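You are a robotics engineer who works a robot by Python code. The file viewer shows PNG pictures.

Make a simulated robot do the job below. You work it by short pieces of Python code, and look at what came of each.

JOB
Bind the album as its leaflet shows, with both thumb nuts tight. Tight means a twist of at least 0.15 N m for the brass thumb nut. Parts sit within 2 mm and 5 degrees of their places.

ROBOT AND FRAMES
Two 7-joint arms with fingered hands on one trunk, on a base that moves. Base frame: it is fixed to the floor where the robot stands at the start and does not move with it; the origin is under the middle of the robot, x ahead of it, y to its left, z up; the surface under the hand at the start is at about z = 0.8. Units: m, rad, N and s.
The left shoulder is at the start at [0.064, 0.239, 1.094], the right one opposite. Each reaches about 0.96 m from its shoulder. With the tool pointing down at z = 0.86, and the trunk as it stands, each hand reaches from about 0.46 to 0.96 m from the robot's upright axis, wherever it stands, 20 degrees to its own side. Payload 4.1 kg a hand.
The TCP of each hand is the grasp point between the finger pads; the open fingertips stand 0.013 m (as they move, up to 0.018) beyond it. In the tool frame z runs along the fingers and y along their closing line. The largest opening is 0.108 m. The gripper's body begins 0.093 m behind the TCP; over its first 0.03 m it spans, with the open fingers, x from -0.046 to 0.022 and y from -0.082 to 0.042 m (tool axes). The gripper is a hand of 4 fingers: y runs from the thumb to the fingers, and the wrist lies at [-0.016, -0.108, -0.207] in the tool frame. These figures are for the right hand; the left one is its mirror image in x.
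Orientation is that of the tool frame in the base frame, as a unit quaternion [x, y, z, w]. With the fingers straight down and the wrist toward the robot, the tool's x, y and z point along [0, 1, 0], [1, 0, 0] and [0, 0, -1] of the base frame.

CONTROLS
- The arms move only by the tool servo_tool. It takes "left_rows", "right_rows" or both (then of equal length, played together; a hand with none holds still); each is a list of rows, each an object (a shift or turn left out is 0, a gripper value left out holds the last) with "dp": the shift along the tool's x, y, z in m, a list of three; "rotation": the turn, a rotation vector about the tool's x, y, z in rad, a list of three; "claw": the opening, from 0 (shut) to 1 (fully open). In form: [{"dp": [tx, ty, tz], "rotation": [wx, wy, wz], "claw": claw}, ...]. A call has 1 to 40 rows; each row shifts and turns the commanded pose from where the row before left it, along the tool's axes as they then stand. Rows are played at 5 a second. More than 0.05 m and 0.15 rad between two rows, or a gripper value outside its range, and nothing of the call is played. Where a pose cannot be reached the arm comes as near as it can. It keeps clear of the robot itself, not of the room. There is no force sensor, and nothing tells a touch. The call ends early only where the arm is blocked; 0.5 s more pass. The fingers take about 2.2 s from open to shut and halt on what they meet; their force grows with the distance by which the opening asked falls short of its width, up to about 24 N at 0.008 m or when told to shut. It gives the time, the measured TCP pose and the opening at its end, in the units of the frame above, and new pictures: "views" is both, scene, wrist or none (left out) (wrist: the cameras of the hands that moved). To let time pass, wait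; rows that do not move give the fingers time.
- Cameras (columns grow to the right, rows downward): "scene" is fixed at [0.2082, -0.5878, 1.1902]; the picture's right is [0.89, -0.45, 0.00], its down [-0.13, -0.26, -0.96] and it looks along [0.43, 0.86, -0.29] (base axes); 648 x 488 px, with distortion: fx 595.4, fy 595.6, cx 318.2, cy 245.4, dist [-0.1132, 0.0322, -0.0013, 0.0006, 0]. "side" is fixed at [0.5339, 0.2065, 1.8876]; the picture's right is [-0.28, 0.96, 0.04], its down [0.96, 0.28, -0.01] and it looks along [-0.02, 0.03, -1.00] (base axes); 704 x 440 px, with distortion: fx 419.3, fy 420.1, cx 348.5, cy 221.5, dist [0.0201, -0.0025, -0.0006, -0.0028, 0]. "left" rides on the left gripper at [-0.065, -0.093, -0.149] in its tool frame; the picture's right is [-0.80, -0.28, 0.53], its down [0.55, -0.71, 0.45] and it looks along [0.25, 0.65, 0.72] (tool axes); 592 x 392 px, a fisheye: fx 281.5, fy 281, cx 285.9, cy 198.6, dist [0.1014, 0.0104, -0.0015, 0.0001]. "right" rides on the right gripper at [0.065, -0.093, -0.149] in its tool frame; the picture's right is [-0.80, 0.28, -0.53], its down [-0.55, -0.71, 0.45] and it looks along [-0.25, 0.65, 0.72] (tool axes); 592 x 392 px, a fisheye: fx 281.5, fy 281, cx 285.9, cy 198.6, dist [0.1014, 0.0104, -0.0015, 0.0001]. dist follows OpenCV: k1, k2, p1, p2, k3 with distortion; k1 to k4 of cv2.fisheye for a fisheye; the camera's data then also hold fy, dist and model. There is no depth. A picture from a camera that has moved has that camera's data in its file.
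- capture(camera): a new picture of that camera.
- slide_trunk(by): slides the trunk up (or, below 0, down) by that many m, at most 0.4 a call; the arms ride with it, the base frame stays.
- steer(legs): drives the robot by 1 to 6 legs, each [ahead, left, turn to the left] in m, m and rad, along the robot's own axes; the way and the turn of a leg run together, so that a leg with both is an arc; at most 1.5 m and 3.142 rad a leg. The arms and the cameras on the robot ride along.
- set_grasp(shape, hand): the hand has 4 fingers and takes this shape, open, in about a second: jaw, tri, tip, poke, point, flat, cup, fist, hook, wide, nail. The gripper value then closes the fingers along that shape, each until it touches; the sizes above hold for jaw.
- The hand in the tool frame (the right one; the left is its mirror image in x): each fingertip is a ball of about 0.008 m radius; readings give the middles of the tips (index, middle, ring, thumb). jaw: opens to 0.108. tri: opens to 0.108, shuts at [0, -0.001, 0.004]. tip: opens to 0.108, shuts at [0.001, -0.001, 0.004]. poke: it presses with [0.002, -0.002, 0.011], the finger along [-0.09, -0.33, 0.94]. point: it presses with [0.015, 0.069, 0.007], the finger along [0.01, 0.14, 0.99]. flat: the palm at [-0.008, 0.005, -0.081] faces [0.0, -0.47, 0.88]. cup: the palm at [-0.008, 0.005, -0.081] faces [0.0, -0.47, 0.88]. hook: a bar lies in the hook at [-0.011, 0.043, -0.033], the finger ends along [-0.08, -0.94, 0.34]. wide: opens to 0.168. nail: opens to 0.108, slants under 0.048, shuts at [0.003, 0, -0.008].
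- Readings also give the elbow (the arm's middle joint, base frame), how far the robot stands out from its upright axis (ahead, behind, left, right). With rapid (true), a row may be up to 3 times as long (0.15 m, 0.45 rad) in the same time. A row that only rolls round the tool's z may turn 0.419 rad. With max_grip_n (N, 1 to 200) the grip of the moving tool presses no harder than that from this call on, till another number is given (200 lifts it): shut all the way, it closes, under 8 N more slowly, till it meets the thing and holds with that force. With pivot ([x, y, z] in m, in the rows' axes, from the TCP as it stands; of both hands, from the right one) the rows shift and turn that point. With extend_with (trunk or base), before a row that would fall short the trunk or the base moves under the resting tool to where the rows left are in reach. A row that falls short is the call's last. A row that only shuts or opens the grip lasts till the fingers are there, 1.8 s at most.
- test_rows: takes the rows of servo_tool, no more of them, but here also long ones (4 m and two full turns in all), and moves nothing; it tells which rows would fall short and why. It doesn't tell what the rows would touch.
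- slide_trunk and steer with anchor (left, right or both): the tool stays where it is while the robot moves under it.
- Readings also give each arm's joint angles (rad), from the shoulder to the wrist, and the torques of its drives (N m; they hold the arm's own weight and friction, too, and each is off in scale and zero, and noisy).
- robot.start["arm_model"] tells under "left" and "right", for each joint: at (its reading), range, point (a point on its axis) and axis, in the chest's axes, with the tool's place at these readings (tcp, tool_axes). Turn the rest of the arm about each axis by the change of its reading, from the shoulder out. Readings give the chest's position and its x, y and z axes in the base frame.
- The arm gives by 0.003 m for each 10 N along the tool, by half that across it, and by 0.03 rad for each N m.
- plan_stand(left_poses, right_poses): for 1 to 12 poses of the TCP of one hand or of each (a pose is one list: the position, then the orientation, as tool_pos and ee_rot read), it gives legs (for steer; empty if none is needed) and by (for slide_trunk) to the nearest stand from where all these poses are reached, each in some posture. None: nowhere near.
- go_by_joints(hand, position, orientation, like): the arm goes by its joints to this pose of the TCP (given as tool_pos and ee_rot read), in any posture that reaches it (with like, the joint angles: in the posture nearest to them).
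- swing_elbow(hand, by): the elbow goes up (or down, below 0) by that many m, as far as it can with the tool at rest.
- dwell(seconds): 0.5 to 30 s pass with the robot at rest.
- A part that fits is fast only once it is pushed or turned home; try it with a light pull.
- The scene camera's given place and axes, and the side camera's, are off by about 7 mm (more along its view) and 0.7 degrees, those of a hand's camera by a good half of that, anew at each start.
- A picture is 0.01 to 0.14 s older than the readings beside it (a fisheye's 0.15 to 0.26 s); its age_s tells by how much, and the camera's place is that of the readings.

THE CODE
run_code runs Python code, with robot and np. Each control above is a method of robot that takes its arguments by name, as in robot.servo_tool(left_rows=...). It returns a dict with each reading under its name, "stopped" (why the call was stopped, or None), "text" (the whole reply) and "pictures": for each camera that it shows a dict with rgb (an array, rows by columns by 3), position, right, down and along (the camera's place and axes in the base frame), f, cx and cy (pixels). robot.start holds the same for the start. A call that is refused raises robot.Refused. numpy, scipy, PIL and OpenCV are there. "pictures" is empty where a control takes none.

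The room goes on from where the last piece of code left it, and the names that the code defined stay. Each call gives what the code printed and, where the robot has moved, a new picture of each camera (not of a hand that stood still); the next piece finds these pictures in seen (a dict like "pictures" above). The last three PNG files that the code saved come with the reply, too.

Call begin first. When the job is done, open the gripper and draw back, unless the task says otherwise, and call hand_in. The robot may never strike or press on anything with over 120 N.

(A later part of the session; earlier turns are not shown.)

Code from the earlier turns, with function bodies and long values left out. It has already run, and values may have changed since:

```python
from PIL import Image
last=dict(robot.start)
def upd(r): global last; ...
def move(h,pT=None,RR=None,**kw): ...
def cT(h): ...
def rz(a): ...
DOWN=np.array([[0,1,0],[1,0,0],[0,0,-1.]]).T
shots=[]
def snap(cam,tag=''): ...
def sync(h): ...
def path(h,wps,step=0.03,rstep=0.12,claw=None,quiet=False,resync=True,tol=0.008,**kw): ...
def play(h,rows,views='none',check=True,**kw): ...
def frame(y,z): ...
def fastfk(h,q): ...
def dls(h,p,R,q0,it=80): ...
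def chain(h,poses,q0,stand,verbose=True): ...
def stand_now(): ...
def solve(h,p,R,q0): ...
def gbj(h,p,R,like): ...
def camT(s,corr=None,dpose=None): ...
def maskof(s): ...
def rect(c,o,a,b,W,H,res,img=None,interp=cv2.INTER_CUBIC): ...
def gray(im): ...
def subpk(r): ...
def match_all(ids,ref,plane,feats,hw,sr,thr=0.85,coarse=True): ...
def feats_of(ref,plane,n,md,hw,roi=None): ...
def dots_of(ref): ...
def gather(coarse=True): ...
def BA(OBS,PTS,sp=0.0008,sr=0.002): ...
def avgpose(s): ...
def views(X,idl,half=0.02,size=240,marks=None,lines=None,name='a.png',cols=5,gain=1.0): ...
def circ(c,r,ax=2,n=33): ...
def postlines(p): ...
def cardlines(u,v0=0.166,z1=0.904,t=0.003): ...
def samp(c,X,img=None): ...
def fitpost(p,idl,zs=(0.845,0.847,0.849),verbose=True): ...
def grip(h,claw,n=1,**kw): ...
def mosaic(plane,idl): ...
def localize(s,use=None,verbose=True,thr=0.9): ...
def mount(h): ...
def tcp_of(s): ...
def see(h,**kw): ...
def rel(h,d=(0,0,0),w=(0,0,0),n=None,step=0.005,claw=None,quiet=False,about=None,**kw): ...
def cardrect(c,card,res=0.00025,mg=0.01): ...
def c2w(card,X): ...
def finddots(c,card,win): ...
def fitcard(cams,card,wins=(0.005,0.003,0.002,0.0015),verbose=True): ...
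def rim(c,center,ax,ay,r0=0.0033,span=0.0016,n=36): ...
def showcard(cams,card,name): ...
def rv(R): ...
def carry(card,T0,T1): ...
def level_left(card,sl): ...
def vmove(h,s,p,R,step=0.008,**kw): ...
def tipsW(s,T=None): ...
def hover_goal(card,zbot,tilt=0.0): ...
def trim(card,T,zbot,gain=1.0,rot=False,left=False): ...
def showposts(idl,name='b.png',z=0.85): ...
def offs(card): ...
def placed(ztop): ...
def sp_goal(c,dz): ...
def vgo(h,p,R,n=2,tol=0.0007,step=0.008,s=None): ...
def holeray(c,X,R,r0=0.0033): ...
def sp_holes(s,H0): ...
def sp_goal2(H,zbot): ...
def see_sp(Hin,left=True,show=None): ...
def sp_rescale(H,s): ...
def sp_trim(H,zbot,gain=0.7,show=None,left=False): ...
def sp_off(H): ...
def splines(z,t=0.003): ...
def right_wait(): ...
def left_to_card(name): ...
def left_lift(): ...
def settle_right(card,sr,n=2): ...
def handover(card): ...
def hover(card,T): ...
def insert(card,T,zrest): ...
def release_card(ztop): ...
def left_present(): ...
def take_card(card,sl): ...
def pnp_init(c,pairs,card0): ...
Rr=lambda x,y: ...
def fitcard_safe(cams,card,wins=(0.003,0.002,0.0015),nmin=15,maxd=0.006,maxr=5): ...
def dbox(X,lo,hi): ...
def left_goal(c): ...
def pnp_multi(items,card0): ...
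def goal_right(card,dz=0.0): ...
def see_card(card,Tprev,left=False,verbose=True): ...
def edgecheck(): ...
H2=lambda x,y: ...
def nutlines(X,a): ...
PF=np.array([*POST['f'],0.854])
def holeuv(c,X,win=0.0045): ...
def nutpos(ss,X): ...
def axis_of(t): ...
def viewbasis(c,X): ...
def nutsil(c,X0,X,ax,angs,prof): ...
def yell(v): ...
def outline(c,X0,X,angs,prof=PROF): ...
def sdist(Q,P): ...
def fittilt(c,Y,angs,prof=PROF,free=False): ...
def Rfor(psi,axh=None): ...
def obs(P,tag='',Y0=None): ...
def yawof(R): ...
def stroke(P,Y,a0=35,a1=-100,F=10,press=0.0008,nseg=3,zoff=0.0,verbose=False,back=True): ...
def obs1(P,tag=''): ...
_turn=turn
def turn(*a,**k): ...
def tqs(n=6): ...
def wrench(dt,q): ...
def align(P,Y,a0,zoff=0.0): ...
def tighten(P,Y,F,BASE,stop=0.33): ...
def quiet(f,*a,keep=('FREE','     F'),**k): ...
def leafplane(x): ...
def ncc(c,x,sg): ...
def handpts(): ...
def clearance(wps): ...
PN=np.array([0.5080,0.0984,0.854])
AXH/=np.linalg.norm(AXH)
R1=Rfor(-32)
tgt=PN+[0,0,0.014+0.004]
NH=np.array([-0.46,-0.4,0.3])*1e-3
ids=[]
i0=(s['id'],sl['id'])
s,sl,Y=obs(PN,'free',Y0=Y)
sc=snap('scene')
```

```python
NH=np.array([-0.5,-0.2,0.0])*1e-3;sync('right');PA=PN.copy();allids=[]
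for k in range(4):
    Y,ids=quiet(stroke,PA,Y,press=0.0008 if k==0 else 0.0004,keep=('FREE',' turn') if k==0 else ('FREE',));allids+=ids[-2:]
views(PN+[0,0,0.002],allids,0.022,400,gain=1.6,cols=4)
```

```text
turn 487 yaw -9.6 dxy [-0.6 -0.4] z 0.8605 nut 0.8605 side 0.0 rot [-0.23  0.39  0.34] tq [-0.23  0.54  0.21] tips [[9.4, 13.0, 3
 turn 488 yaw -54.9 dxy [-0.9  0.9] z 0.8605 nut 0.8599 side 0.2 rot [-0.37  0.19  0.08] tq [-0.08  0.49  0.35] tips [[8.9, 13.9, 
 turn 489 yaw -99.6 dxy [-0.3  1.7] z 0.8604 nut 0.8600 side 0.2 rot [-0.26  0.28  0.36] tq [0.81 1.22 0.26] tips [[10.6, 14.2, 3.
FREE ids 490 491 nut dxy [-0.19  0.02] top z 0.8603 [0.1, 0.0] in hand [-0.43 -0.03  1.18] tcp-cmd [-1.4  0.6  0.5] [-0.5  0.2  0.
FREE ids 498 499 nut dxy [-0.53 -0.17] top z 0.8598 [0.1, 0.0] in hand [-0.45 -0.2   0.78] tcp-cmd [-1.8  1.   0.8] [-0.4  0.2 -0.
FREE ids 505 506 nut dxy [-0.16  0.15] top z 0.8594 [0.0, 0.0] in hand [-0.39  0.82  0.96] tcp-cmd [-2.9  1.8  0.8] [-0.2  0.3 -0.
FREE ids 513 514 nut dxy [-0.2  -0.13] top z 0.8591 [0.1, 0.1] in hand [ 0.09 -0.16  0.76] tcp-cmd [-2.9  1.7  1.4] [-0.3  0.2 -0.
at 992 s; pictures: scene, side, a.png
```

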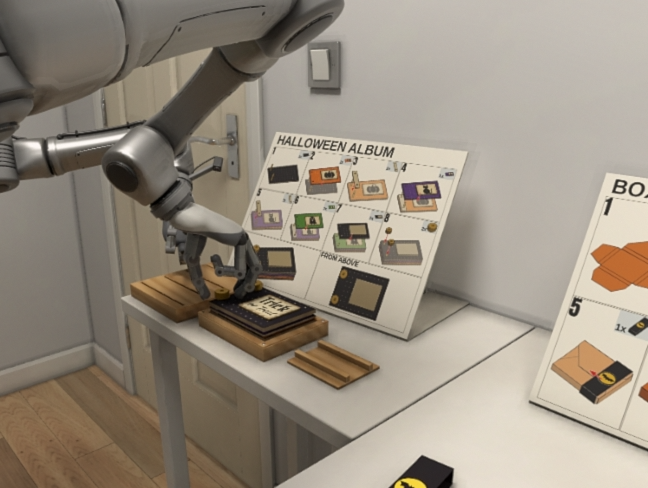

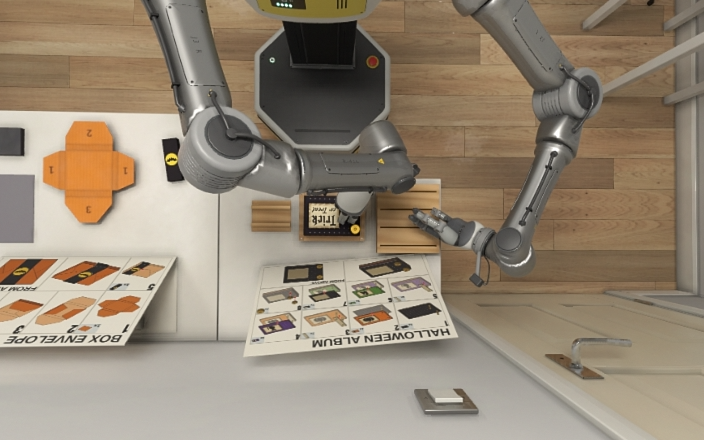

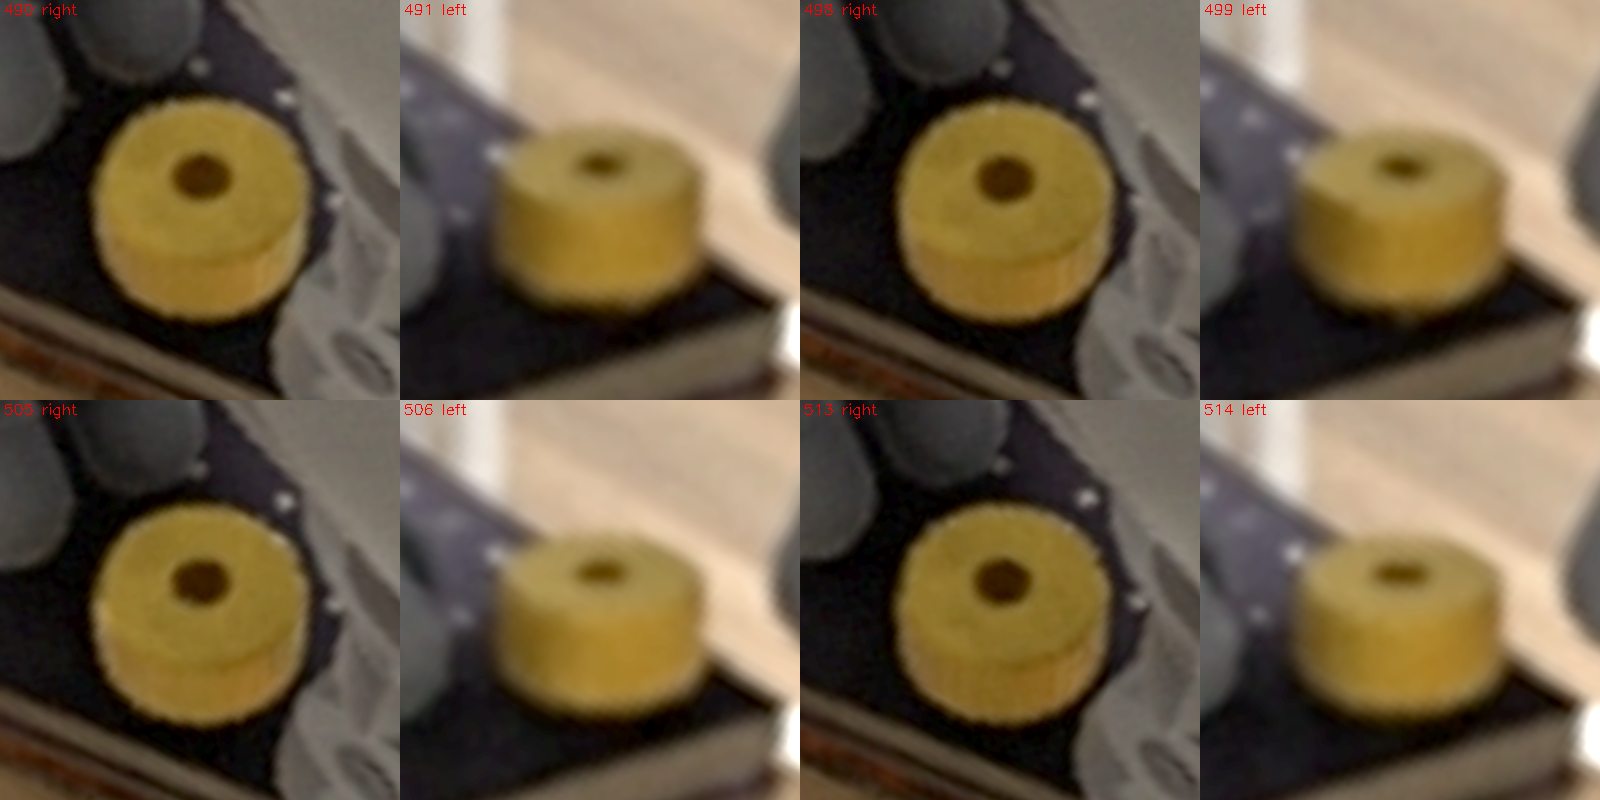

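```python
PA=PN+[-0.0002,0,0];allids=[]
for k in range(5):
    Y,ids=quiet(stroke,PA,Y,press=0.0003,keep=('FREE',));allids+=ids[-2:]
    if Y[2]<0.85755: break
turn(20-yawof(cT('right')[1]),rs=7)
BASEN={}
for k in range(5):
    _turn(-12,rs=3);T=tqs(6);a=round(yawof(cT('right')[1]));BASEN[a]=T.mean(0);print(a,np.round(T.mean(0),3))
views(PN+[0,0,0.002],allids,0.022,380,gain=1.6,cols=4)
```

```text
FREE ids 522 523 nut dxy [-0.86 -0.47] top z 0.8588 [0.1, 0.1] in hand [-0.24 -0.41  0.46] tcp-cmd [-2.7  1.   1.1] [-0.5  0.1 -0.
FREE ids 531 532 nut dxy [-0.12  0.34] top z 0.8584 [0.1, 0.1] in hand [-0.08  0.11  0.02] tcp-cmd [-2.5  1.1  1.4] [-0.3  0.  -0.
FREE ids 540 541 nut dxy [-0.2  -0.59] top z 0.8580 [0.2, 0.1] in hand [-1.24 -0.49 -0.41] tcp-cmd [-2.9  0.8  1.4] [-0.3  0.1  0.
FREE ids 549 550 nut dxy [-0.83  0.46] top z 0.8576 [0.1, 0.1] in hand [-0.14 -0.03  0.28] tcp-cmd [-5.1  1.   1.5] [-0.1 -0.3 -0.
FREE ids 558 559 nut dxy [-0.07  0.38] top z 0.8574 [0.2, 0.1] in hand [0.07 0.82 0.78] tcp-cmd [-6.1  1.2  1.8] [ 0.1 -0.1  0.1] 
8 [22.877  9.227  7.583 -2.302  0.017  0.348  0.215]
-4 [22.815  9.49   7.617 -2.41   0.033  0.492  0.228]
-16 [22.912  9.872  7.505 -2.202  0.105  0.578  0.205]
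-28 [22.952 10.005  7.51  -2.598  0.2    0.648  0.212]
-40 [23.01   9.928  7.49  -2.362  0.283  0.717  0.205]
at 1120 s; pictures: scene, right, side, a.png
```

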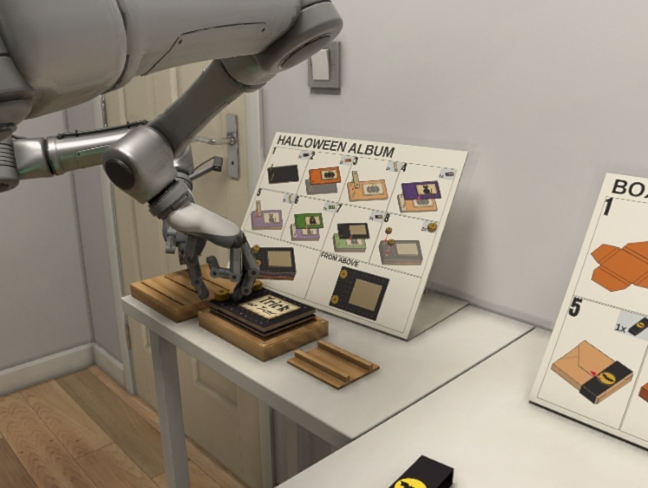

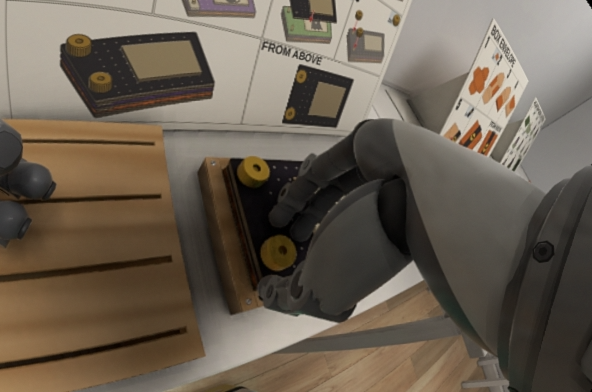

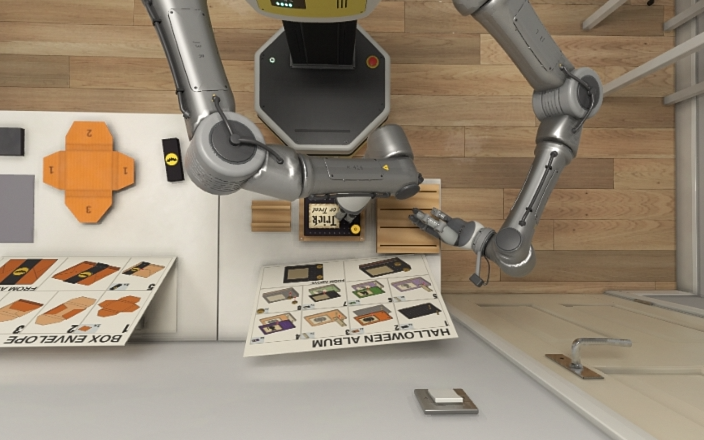

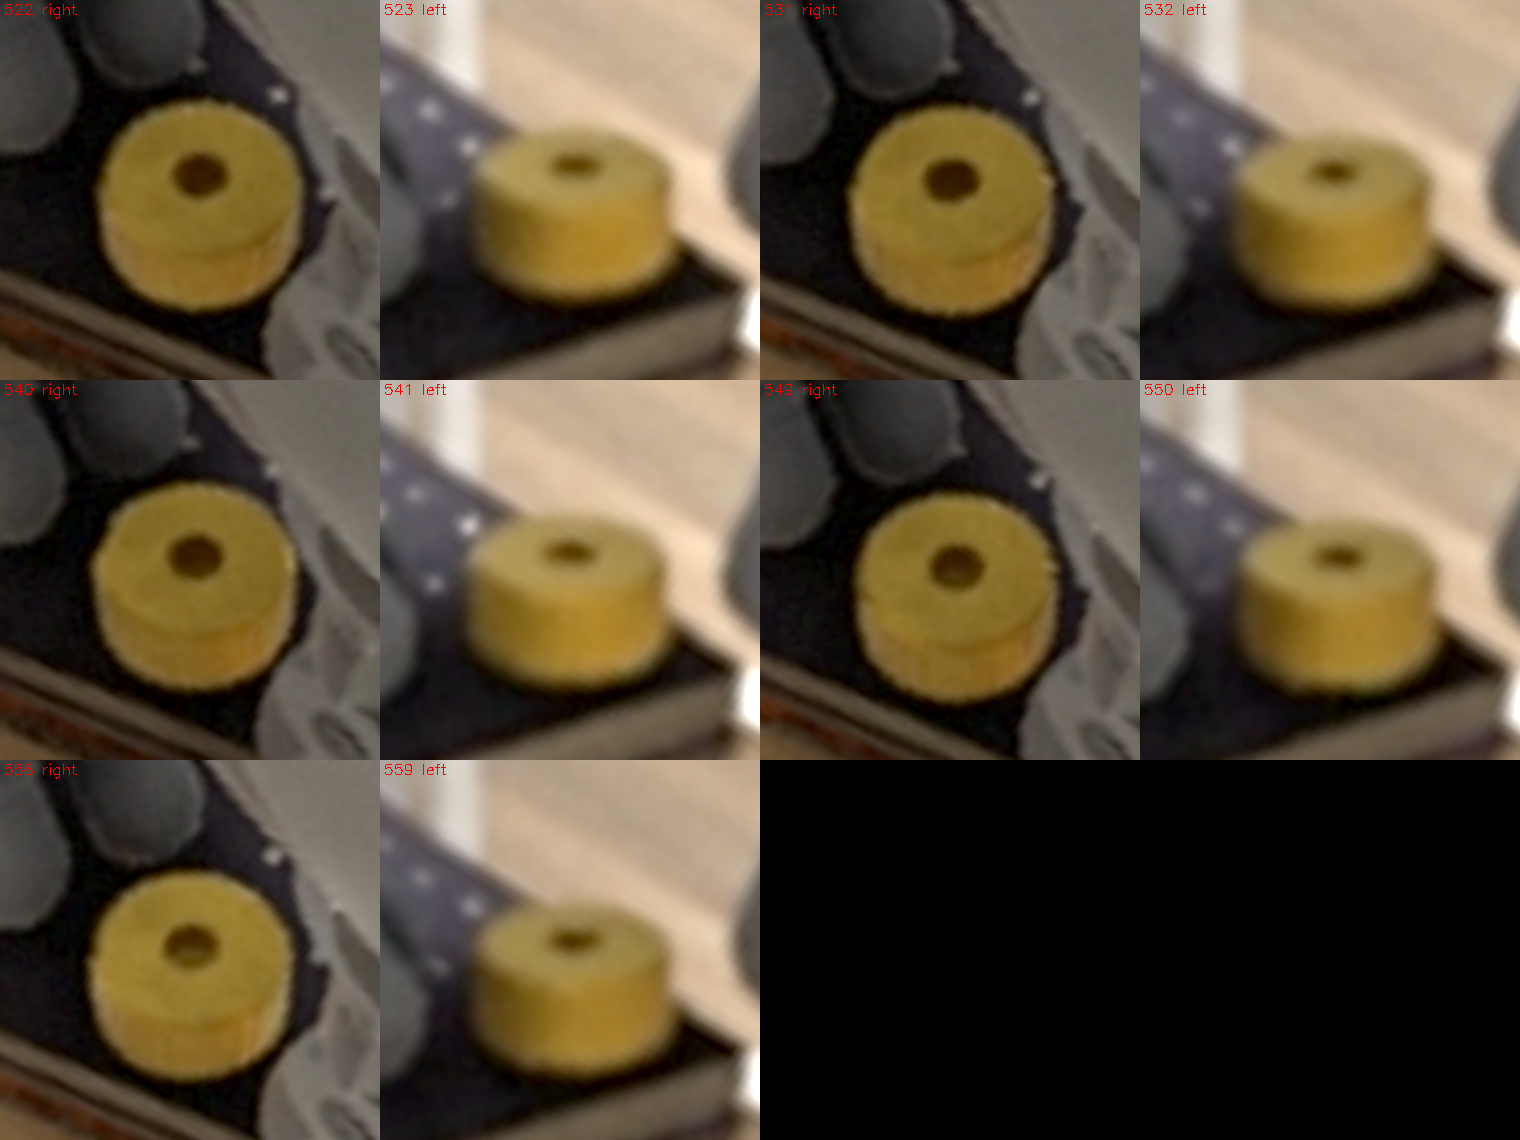

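```python
HIST=[]
for k in range(6):
    Y,ids,Ms=quiet(tighten,PA,Y,16 if not HIST or np.mean(HIST[-1])<0.1 else 24,BASEN,stop=0.32);HIST.append(Ms);print('mean %.3f'%np.mean(Ms))
    if np.mean(Ms[-3:])>0.19: break
views(PN+[0,0,0.002],ids,0.022,380,gain=1.6,cols=5)
```

```text
F [1.1 0.1 1.4] M [0.015 0.017 0.011] sd 0.045 dtau7 0.028
     F [-0.8 -4.7  1. ] M [0.033 0.003 0.023] sd 0.045 dtau7 -0.183
     F [-0.9 -2.8  1.1] M [-0.04  -0.015 -0.019] sd 0.046 dtau7 -0.115
     F [-0.9 -2.8  0.3] M [-0.01  -0.054 -0.042] sd 0.046 dtau7 -0.062
     F [-1.5 -2.5  0.7] M [0.023 0.006 0.   ] sd 0.046 dtau7 -0.092
FREE ids 568 569 nut dxy [-0.82 -0.55] top z 0.8573 [0.3, 0.2] in hand [-1.26 -0.78  0.63] tcp-cmd [-6.6  1.1  2. ] [-0.  -0.1 -0.
mean 0.006
     F [-3.1 -0.7 -0.1] M [ 0.005 -0.014 -0.03 ] sd 0.045 dtau7 -0.025
     F [-2.8 -0.1  1.2] M [ 0.04   0.043 -0.007] sd 0.045 dtau7 -0.008
     F [-3.9  0.3  1.5] M [-0.025 -0.009 -0.059] sd 0.046 dtau7 -0.035
     F [-0.1  1.   0.6] M [ 0.008 -0.019 -0.075] sd 0.046 dtau7 0.103
     F [0.  1.3 0.8] M [-0.003  0.058 -0.051] sd 0.046 dtau7 0.053
FREE ids 580 581 nut dxy [-0.76  0.33] top z 0.8571 [0.3, 0.2] in hand [-0.65 -0.42  0.47] tcp-cmd [-6.7  0.9  1.8] [-0.2 -0.1  0.
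mean 0.044
     F [0.9 0.7 1.8] M [ 0.029  0.009 -0.   ] sd 0.044 dtau7 0.075
     F [-0.6  2.5  1.2] M [ 0.013  0.029 -0.059] sd 0.045 dtau7 0.154
     F [1.2 1.4 0.9] M [ 0.007  0.015 -0.053] sd 0.045 dtau7 0.130
     F [0.3 2.2 0.3] M [ 0.034 -0.    -0.037] sd 0.046 dtau7 0.128
     F [0.6 1.6 1. ] M [-0.004  0.019 -0.093] sd 0.045 dtau7 0.133
FREE ids 592 593 nut dxy [0.02 0.26] top z 0.8569 [0.3, 0.2] in hand [-0.05  0.61  0.95] tcp-cmd [-7.4  0.3  2.5] [ 0.2 -0.2  0.1]
mean 0.049
     F [-1.6  0.5  2.2] M [ 0.019 -0.002 -0.053] sd 0.045 dtau7 0.088
     F [0.4 0.5 1. ] M [ 0.046  0.002 -0.034] sd 0.045 dtau7 0.094
     F [-1.   2.9 -0. ] M [-0.027 -0.021 -0.137] sd 0.046 dtau7 0.175
     F [0.8 0.6 0.9] M [ 0.009 -0.019 -0.094] sd 0.046 dtau7 0.138
     F [-0.8 -0.3  1.8] M [-0.004 -0.029 -0.172] sd 0.046 dtau7 0.133
FREE ids 604 605 nut dxy [ 0.05 -0.02] top z 0.8569 [0.2, 0.1] in hand [-1.47  0.14  0.47] tcp-cmd [-7.4  0.7  2.5] [0.1 0.2 0.2] 
mean 0.098
     F [-1.4  0.6  1.2] M [ 0.009  0.022 -0.08 ] sd 0.045 dtau7 0.095
     F [-1.  -0.5  0.6] M [ 0.037 -0.03  -0.098] sd 0.045 dtau7 0.077
     F [-0.7  1.6  0.5] M [-0.048 -0.003 -0.173] sd 0.046 dtau7 0.155
     F [-1.7  0.2  1.7] M [ 0.014 -0.058 -0.175] sd 0.046 dtau7 0.138
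     F [-0.3  1.7  3. ] M [ 0.013  0.002 -0.207] sd 0.046 dtau7 0.230
FREE ids 616 617 nut dxy [-0.21  0.25] top z 0.8568 [0.2, 0.1] in hand [-0.36  0.63  0.37] tcp-cmd [-8.9  0.1  1.9] [0.  0.1 0.1] 
mean 0.147
     F [-0.3  3.5  1.1] M [ 0.004 -0.006 -0.119] sd 0.045 dtau7 0.253
     F [-0.6 -1.4  0.9] M [ 0.025  0.007 -0.16 ] sd 0.045 dtau7 0.089
     F [1.4 0.8 0.8] M [-0.024 -0.005 -0.272] sd 0.045 dtau7 0.272
     F [1.3 0.8 1. ] M [ 0.025 -0.035 -0.223] sd 0.045 dtau7 0.276
     F [3.2 0.4 0.8] M [-0.03  -0.04  -0.262] sd 0.045 dtau7 0.343
FREE ids 625 626 nut dxy [ 0.08 -0.31] top z 0.8568 [0.5, 0.3] in hand [-1.02  0.17  0.61] tcp-cmd [-8.9 -0.3  2.1] [ 0.7  0.1 -0.
mean 0.207
at 1277 s; pictures: scene, right, side, a.png
```

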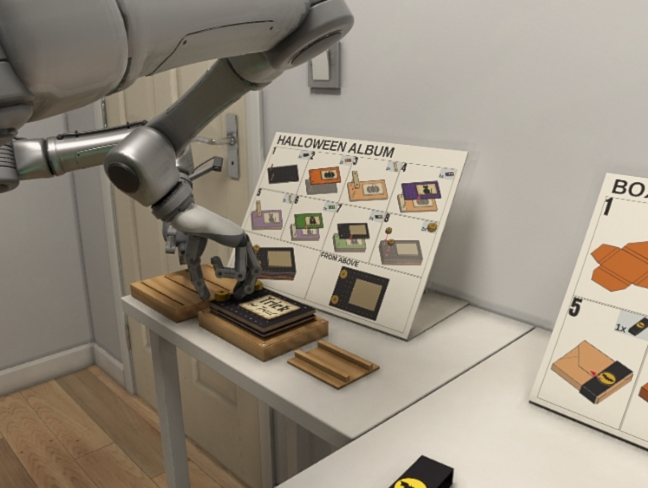

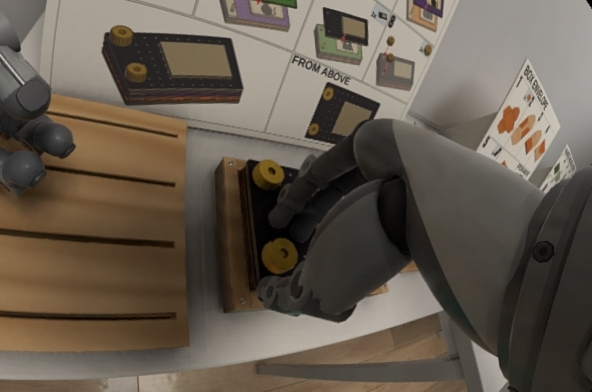

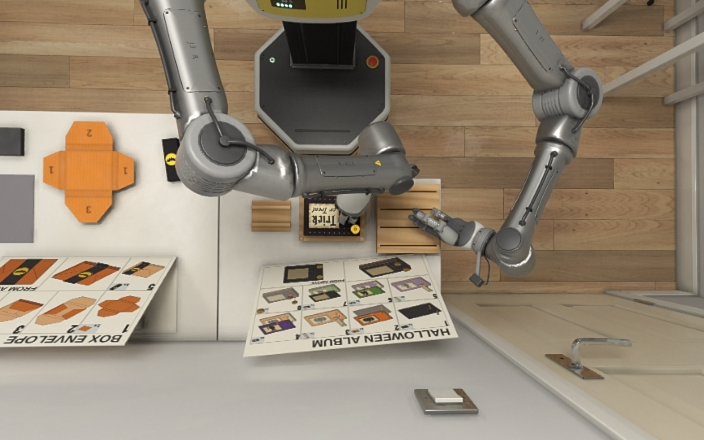

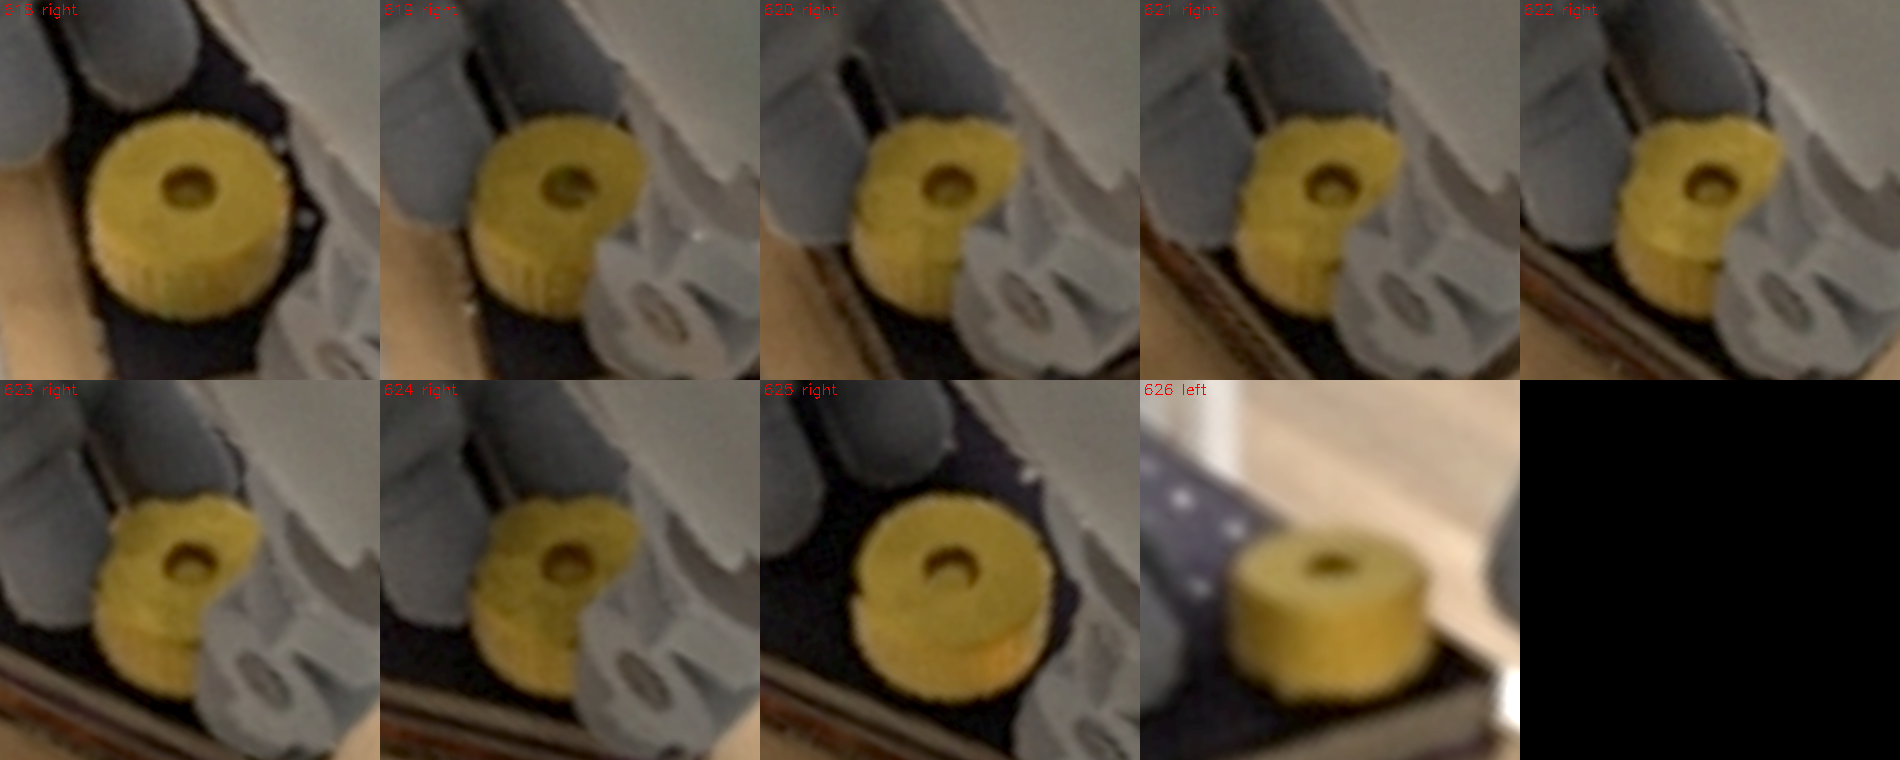

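```python
YN=Y.copy()
rel('right',[0,0,0.03],step=0.006,quiet=True)
R=rz(-30)@DOWN;tg=np.array([0.572,0.0979,0.8568])-R@NH
assert clearance([(tg+[0,0,0.03],R),(tg,R),(tg,rz(20)@DOWN),(tg,rz(-40)@DOWN)])>0.005
move('right',tg+[0,0,0.028],R,step=0.008);upd(robot.dwell(seconds=0.5))
s,sl,Y=obs(PF,'above',Y0=np.array([0.572,0.0979,0.8568]));assert np.linalg.norm(Y-[0.572,0.0979,0.8568])<0.002
vmove('right',s,Y-R@NH+[0,0,0.0005],R,step=0.005,quiet=True);upd(robot.dwell(seconds=0.5))
s,sl,Y=obs(PF,'round',Y0=Y)
turn(20-yawof(cT('right')[1]),rs=7)
BASE={}
for k in range(5):
    _turn(-12,rs=3);T=tqs(6);a=round(yawof(cT('right')[1]));BASE[a]=T.mean(0);print(a,np.round(T.mean(0),3))
PA=np.r_[Y[:2],0.854]
Y,ids,Ms=quiet(tighten,PA,Y,24,BASE,stop=0.29)
views(PF+[0,0,0.002],ids,0.022,380,gain=1.6,cols=5)
```

```text
clearance leaflet 0.026 wall 0.214
right t=1280.1 T [0.5737 0.097  0.884 ] err mm [ 1.2 -1.3 -0.8] deg [-0.26  0.02 -0.06] open 0.0345 q [ 1.81  0.22 -1.75  1.44 -1.86  1.44 -0.97]
above ids 627 628 nut dxy [ 0.52 -0.08] top z 0.8568 [0.1, 0.1] in hand [ 0.82 -0.34 27.75] tcp-cmd [-0.5 -1.2 -0.2] [-0.1  0.  -0.1] open 0.0345 tq [25.3  9.9  8.  -3.3  0.2  0.6  0.2]
round ids 629 630 nut dxy [ 0.58 -0.32] top z 0.8569 [0.4, 0.3] in hand [-0.96 -0.09  0.07] tcp-cmd [-0.3 -1.  -0.6] [-0.2  0.1 -0.3] open 0.0345 tq [24.9  9.9  7.6 -3.   0.2  0.6  0.2]
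8 [24.998  9.252  8.06  -2.953  0.028  0.207  0.215]
-4 [24.843  9.688  7.96  -2.625  0.017  0.318  0.237]
-16 [24.632  9.75   8.058 -2.698  0.037  0.433  0.21 ]
-28 [24.67   9.862  7.667 -2.672  0.112  0.505  0.215]
-40 [24.862 10.008  7.502 -2.973  0.172  0.59   0.213]
     F [1.2 0.1 0.8] M [ 0.027 -0.011 -0.095] sd 0.044 dtau7 0.113
     F [ 1.3 -2.4  0.4] M [-0.024 -0.003 -0.173] sd 0.045 dtau7 0.051
     F [ 1.6 -3.7  0.4] M [-0.012  0.033 -0.224] sd 0.046 dtau7 0.073
     F [1.9 0.5 0.3] M [-0.004  0.01  -0.236] sd 0.047 dtau7 0.257
     F [-0.2 -5.4  0.2] M [-0.016 -0.055 -0.032] sd 0.047 dtau7 -0.083
FREE ids 640 641 nut dxy [-0.92 -0.47] top z 0.8567 [0.5, 0.3] in hand [-1.74 -1.17  0.88] tcp-cmd [-1.2 -0.8 -0. ] [-0.6  0.   0.
at 1332 s; pictures: scene, right, side, a.png
```

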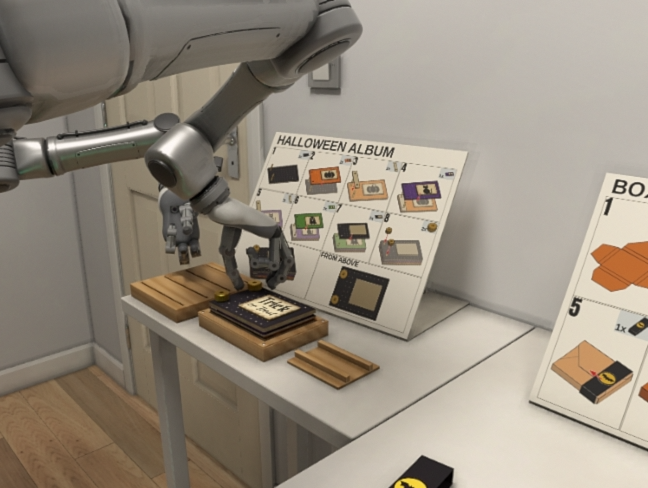

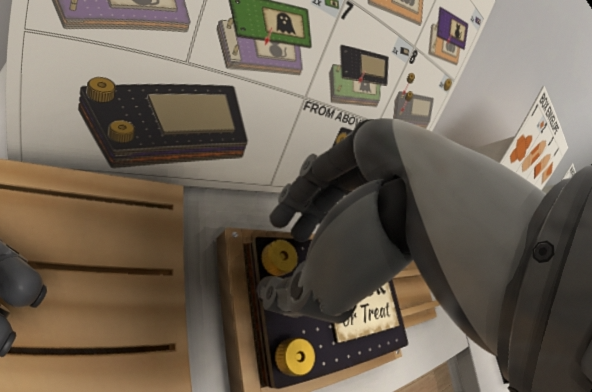

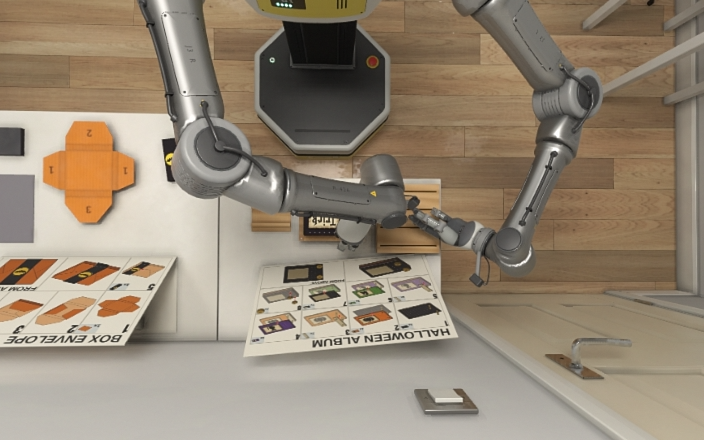

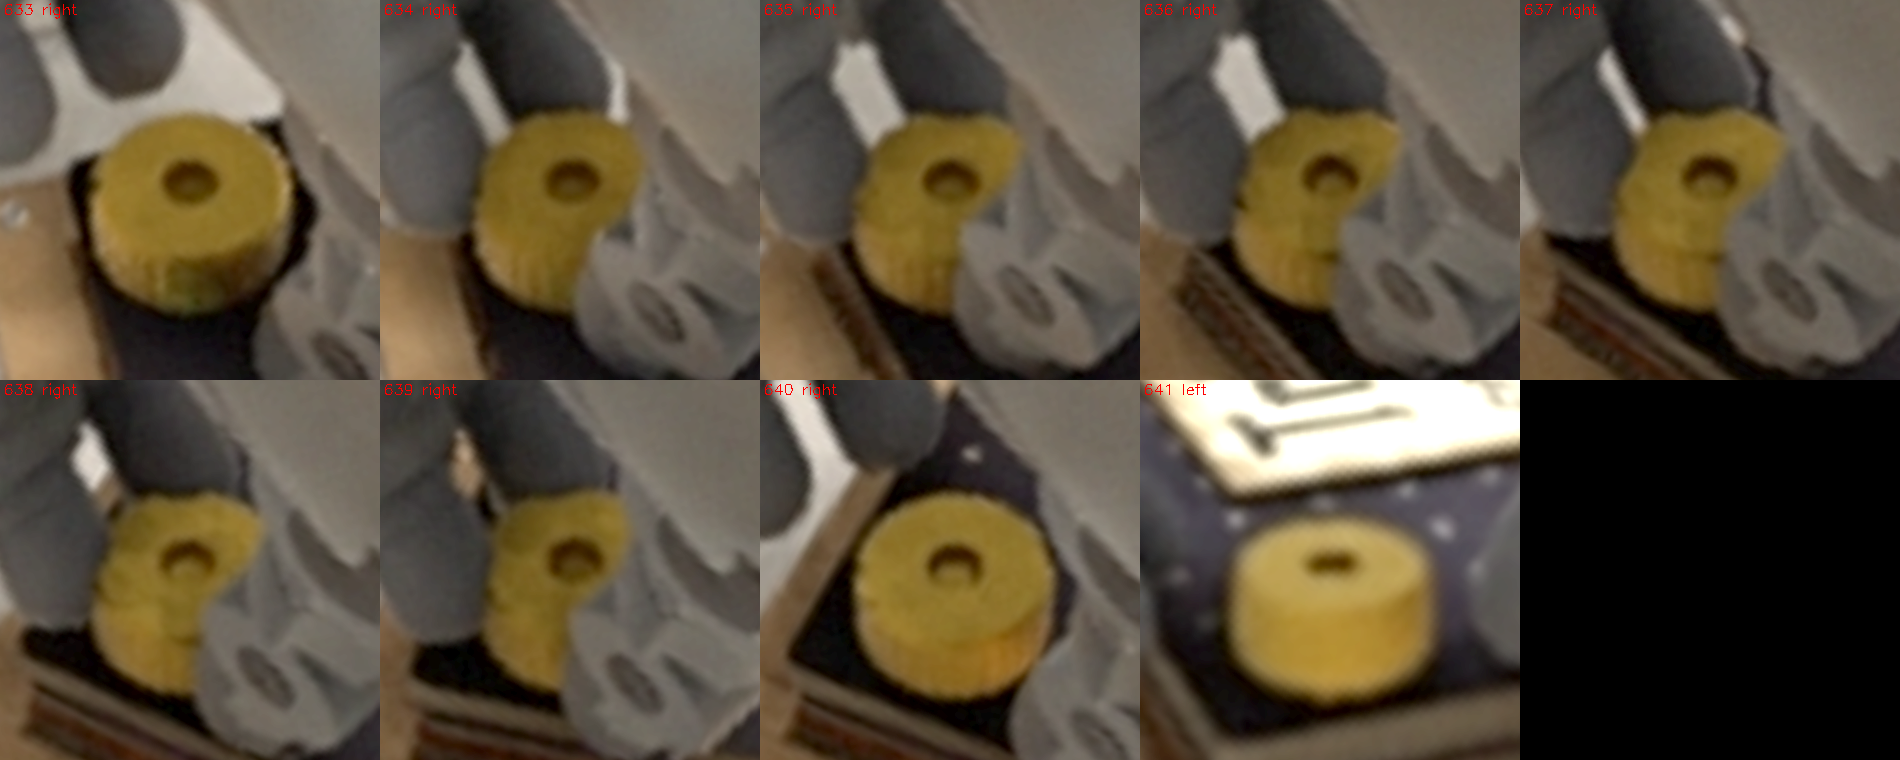

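```python
def basef(B,a):
    ks=np.array(sorted(B));V=np.array([B[k] for k in ks]);return np.array([np.polyval(np.polyfit(ks,V[:,j],1 if j in(0,1,2,3,6) else 2),a) for j in range(7)])
def check(P,Y,B,F=24,a0=10,da=6,n=6,stop=0.2):
    ids=[align(P,Y,a0)['id']]
    upd(robot.servo_tool(right_rows=[{'claw':0.0}]*2,max_grip_n=F));Ms=[]
    for k in range(n):
        _turn(-da,rs=2);T=tqs(8);a=yawof(cT('right')[1]);w,sd,J=wrench(T.mean(0)-basef(B,a),np.array(last['right_joint angles']))
        s=see('right',verbose=False);ids.append(s['id']);Ms.append(-w[5])
        print('     F',np.round(w[:3],1),'M',np.round(w[3:],3),'yaw %.1f'%a,'open',last['right_opening'],'tau7',T[:,6])
        if -w[5]>stop: break
    upd(robot.servo_tool(right_rows=[{'claw':0.33}]*2))
    turn(-30-yawof(cT('right')[1]),rs=7)
    s,sl,Y=obs(P,'FREE',Y0=Y);ids+=[s['id'],sl['id']]
    return Y,ids,Ms
PA=np.r_[Y[:2],0.854]
Y,ids,Ms=check(PA,Y,BASE)
views(PF+[0,0,0.002],ids,0.022,380,gain=1.6,cols=5)
```

```text
start off [ 0.8 -0.3 -0.5] hole [ 0.3  0.1 -0. ]
     F [  3.5  -9.7 -11. ] M [ 0.035 -0.004 -0.122] yaw 3.9 open 0.0 tau7 [-0.02 -0.13 -0.17 -0.16 -0.2  -0.25 -0.04 -0.11]
     F [  3.1 -14.2 -10. ] M [ 0.013  0.004 -0.233] yaw -2.1 open 0.0 tau7 [-0.16 -0.21 -0.16 -0.24 -0.25 -0.24 -0.22 -0.26]
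FREE ids 648 649 nut dxy [ 2.07 -1.54] top z 0.8585 [0.5, 0.4] in hand [-1.73  3.18 -1.12] tcp-cmd [-1.6 -0.3  0.8] [-0.5  0.3 -0.1] open 0.0367 tq [21.6  8.   5.6 -3.1  0.1  0.3  0.2]
at 1356 s; pictures: scene, left, side, a.png
```

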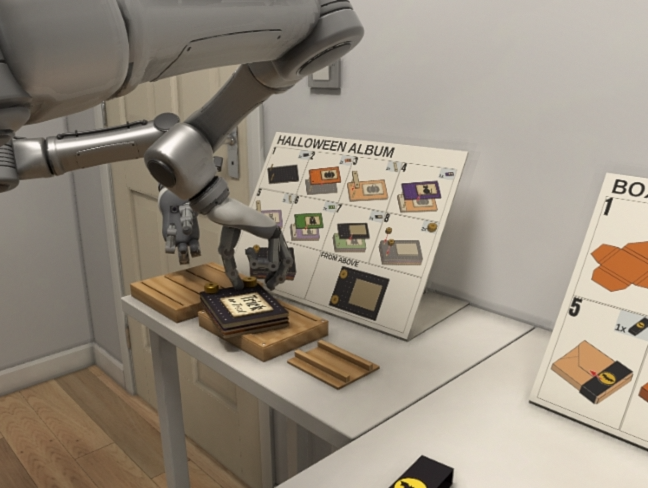

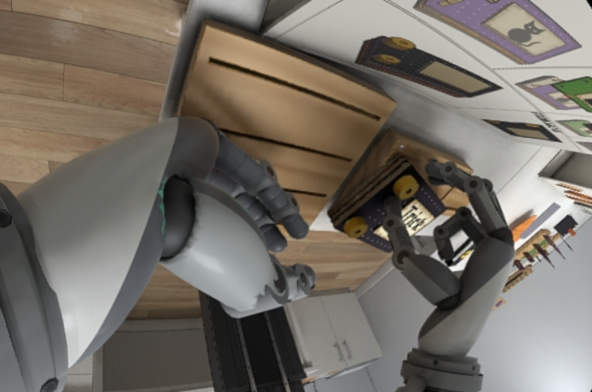

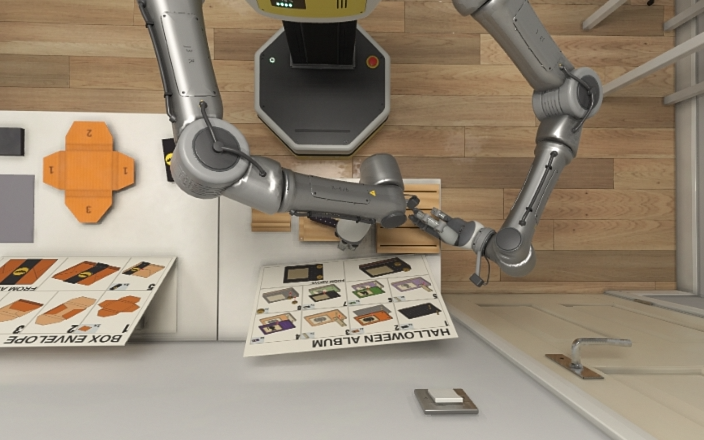

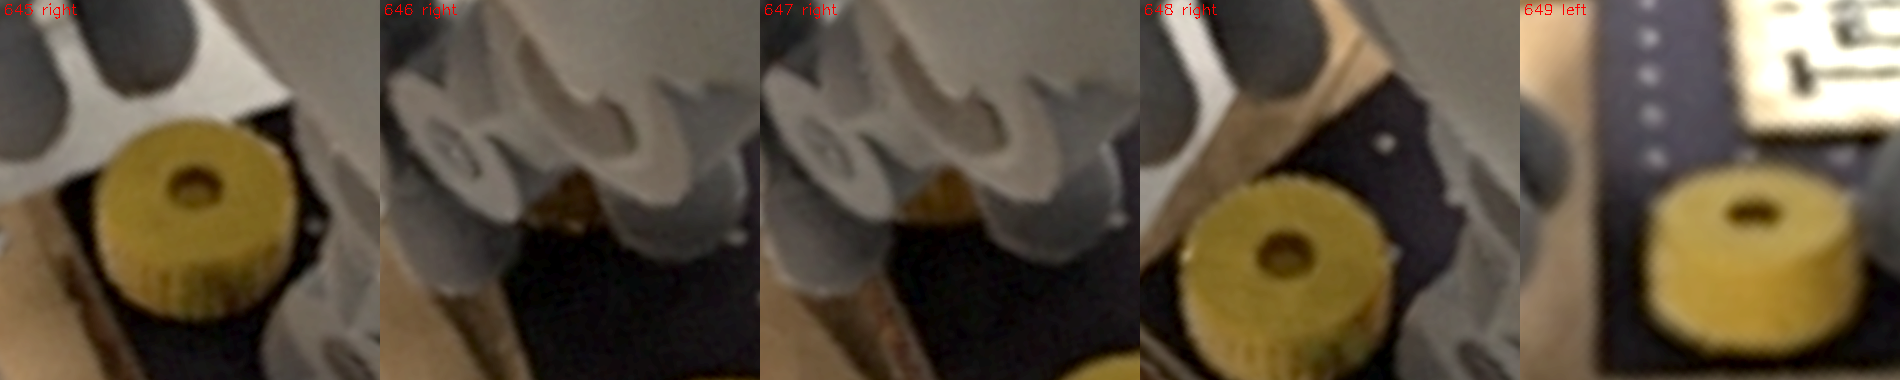

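```python
s=see('right');sl=see('left');sc=snap('scene');sd=snap('side')
print(tipsW(s));T=tqs(4);print(wrench(T.mean(0)-basef(BASE,-30),np.array(last['right_joint angles']))[0])
C=[0.52,0.05,0.84]
views(C,[s['id'],sl['id'],sc['id'],sd['id']],0.12,800,gain=1.3,cols=2)
Image.fromarray(np.vstack([np.hstack([shots[i]['rgb'] for i in (645,646)]),np.hstack([shots[i]['rgb'] for i in (647,648)])])).resize((1776,1176),Image.LANCZOS).save('b.png')
```

```text
loc right 650 {'leaf': 67} d mm [-0.1   0.59 -0.09] mrad [-1.2  0.4 -1.2] med px 0.06 sd [0.07 0.05 0.09]
loc left 651 {'leaf': 27} d mm [-0.37  1.15 -0.75] mrad [-0.3 -0.2  1.9] med px 0.17 sd [0.05 0.13 0.14]
[[0.5991 0.0944 0.8534]
 [0.5885 0.0774 0.852 ]
 [0.5518 0.0793 0.9169]
 [0.5475 0.11   0.8537]]
[ 0.9291 -0.0002 -5.8362 -0.0299 -0.0719 -0.0232]
at 1358 s; pictures: scene, side, a.png, b.png
```

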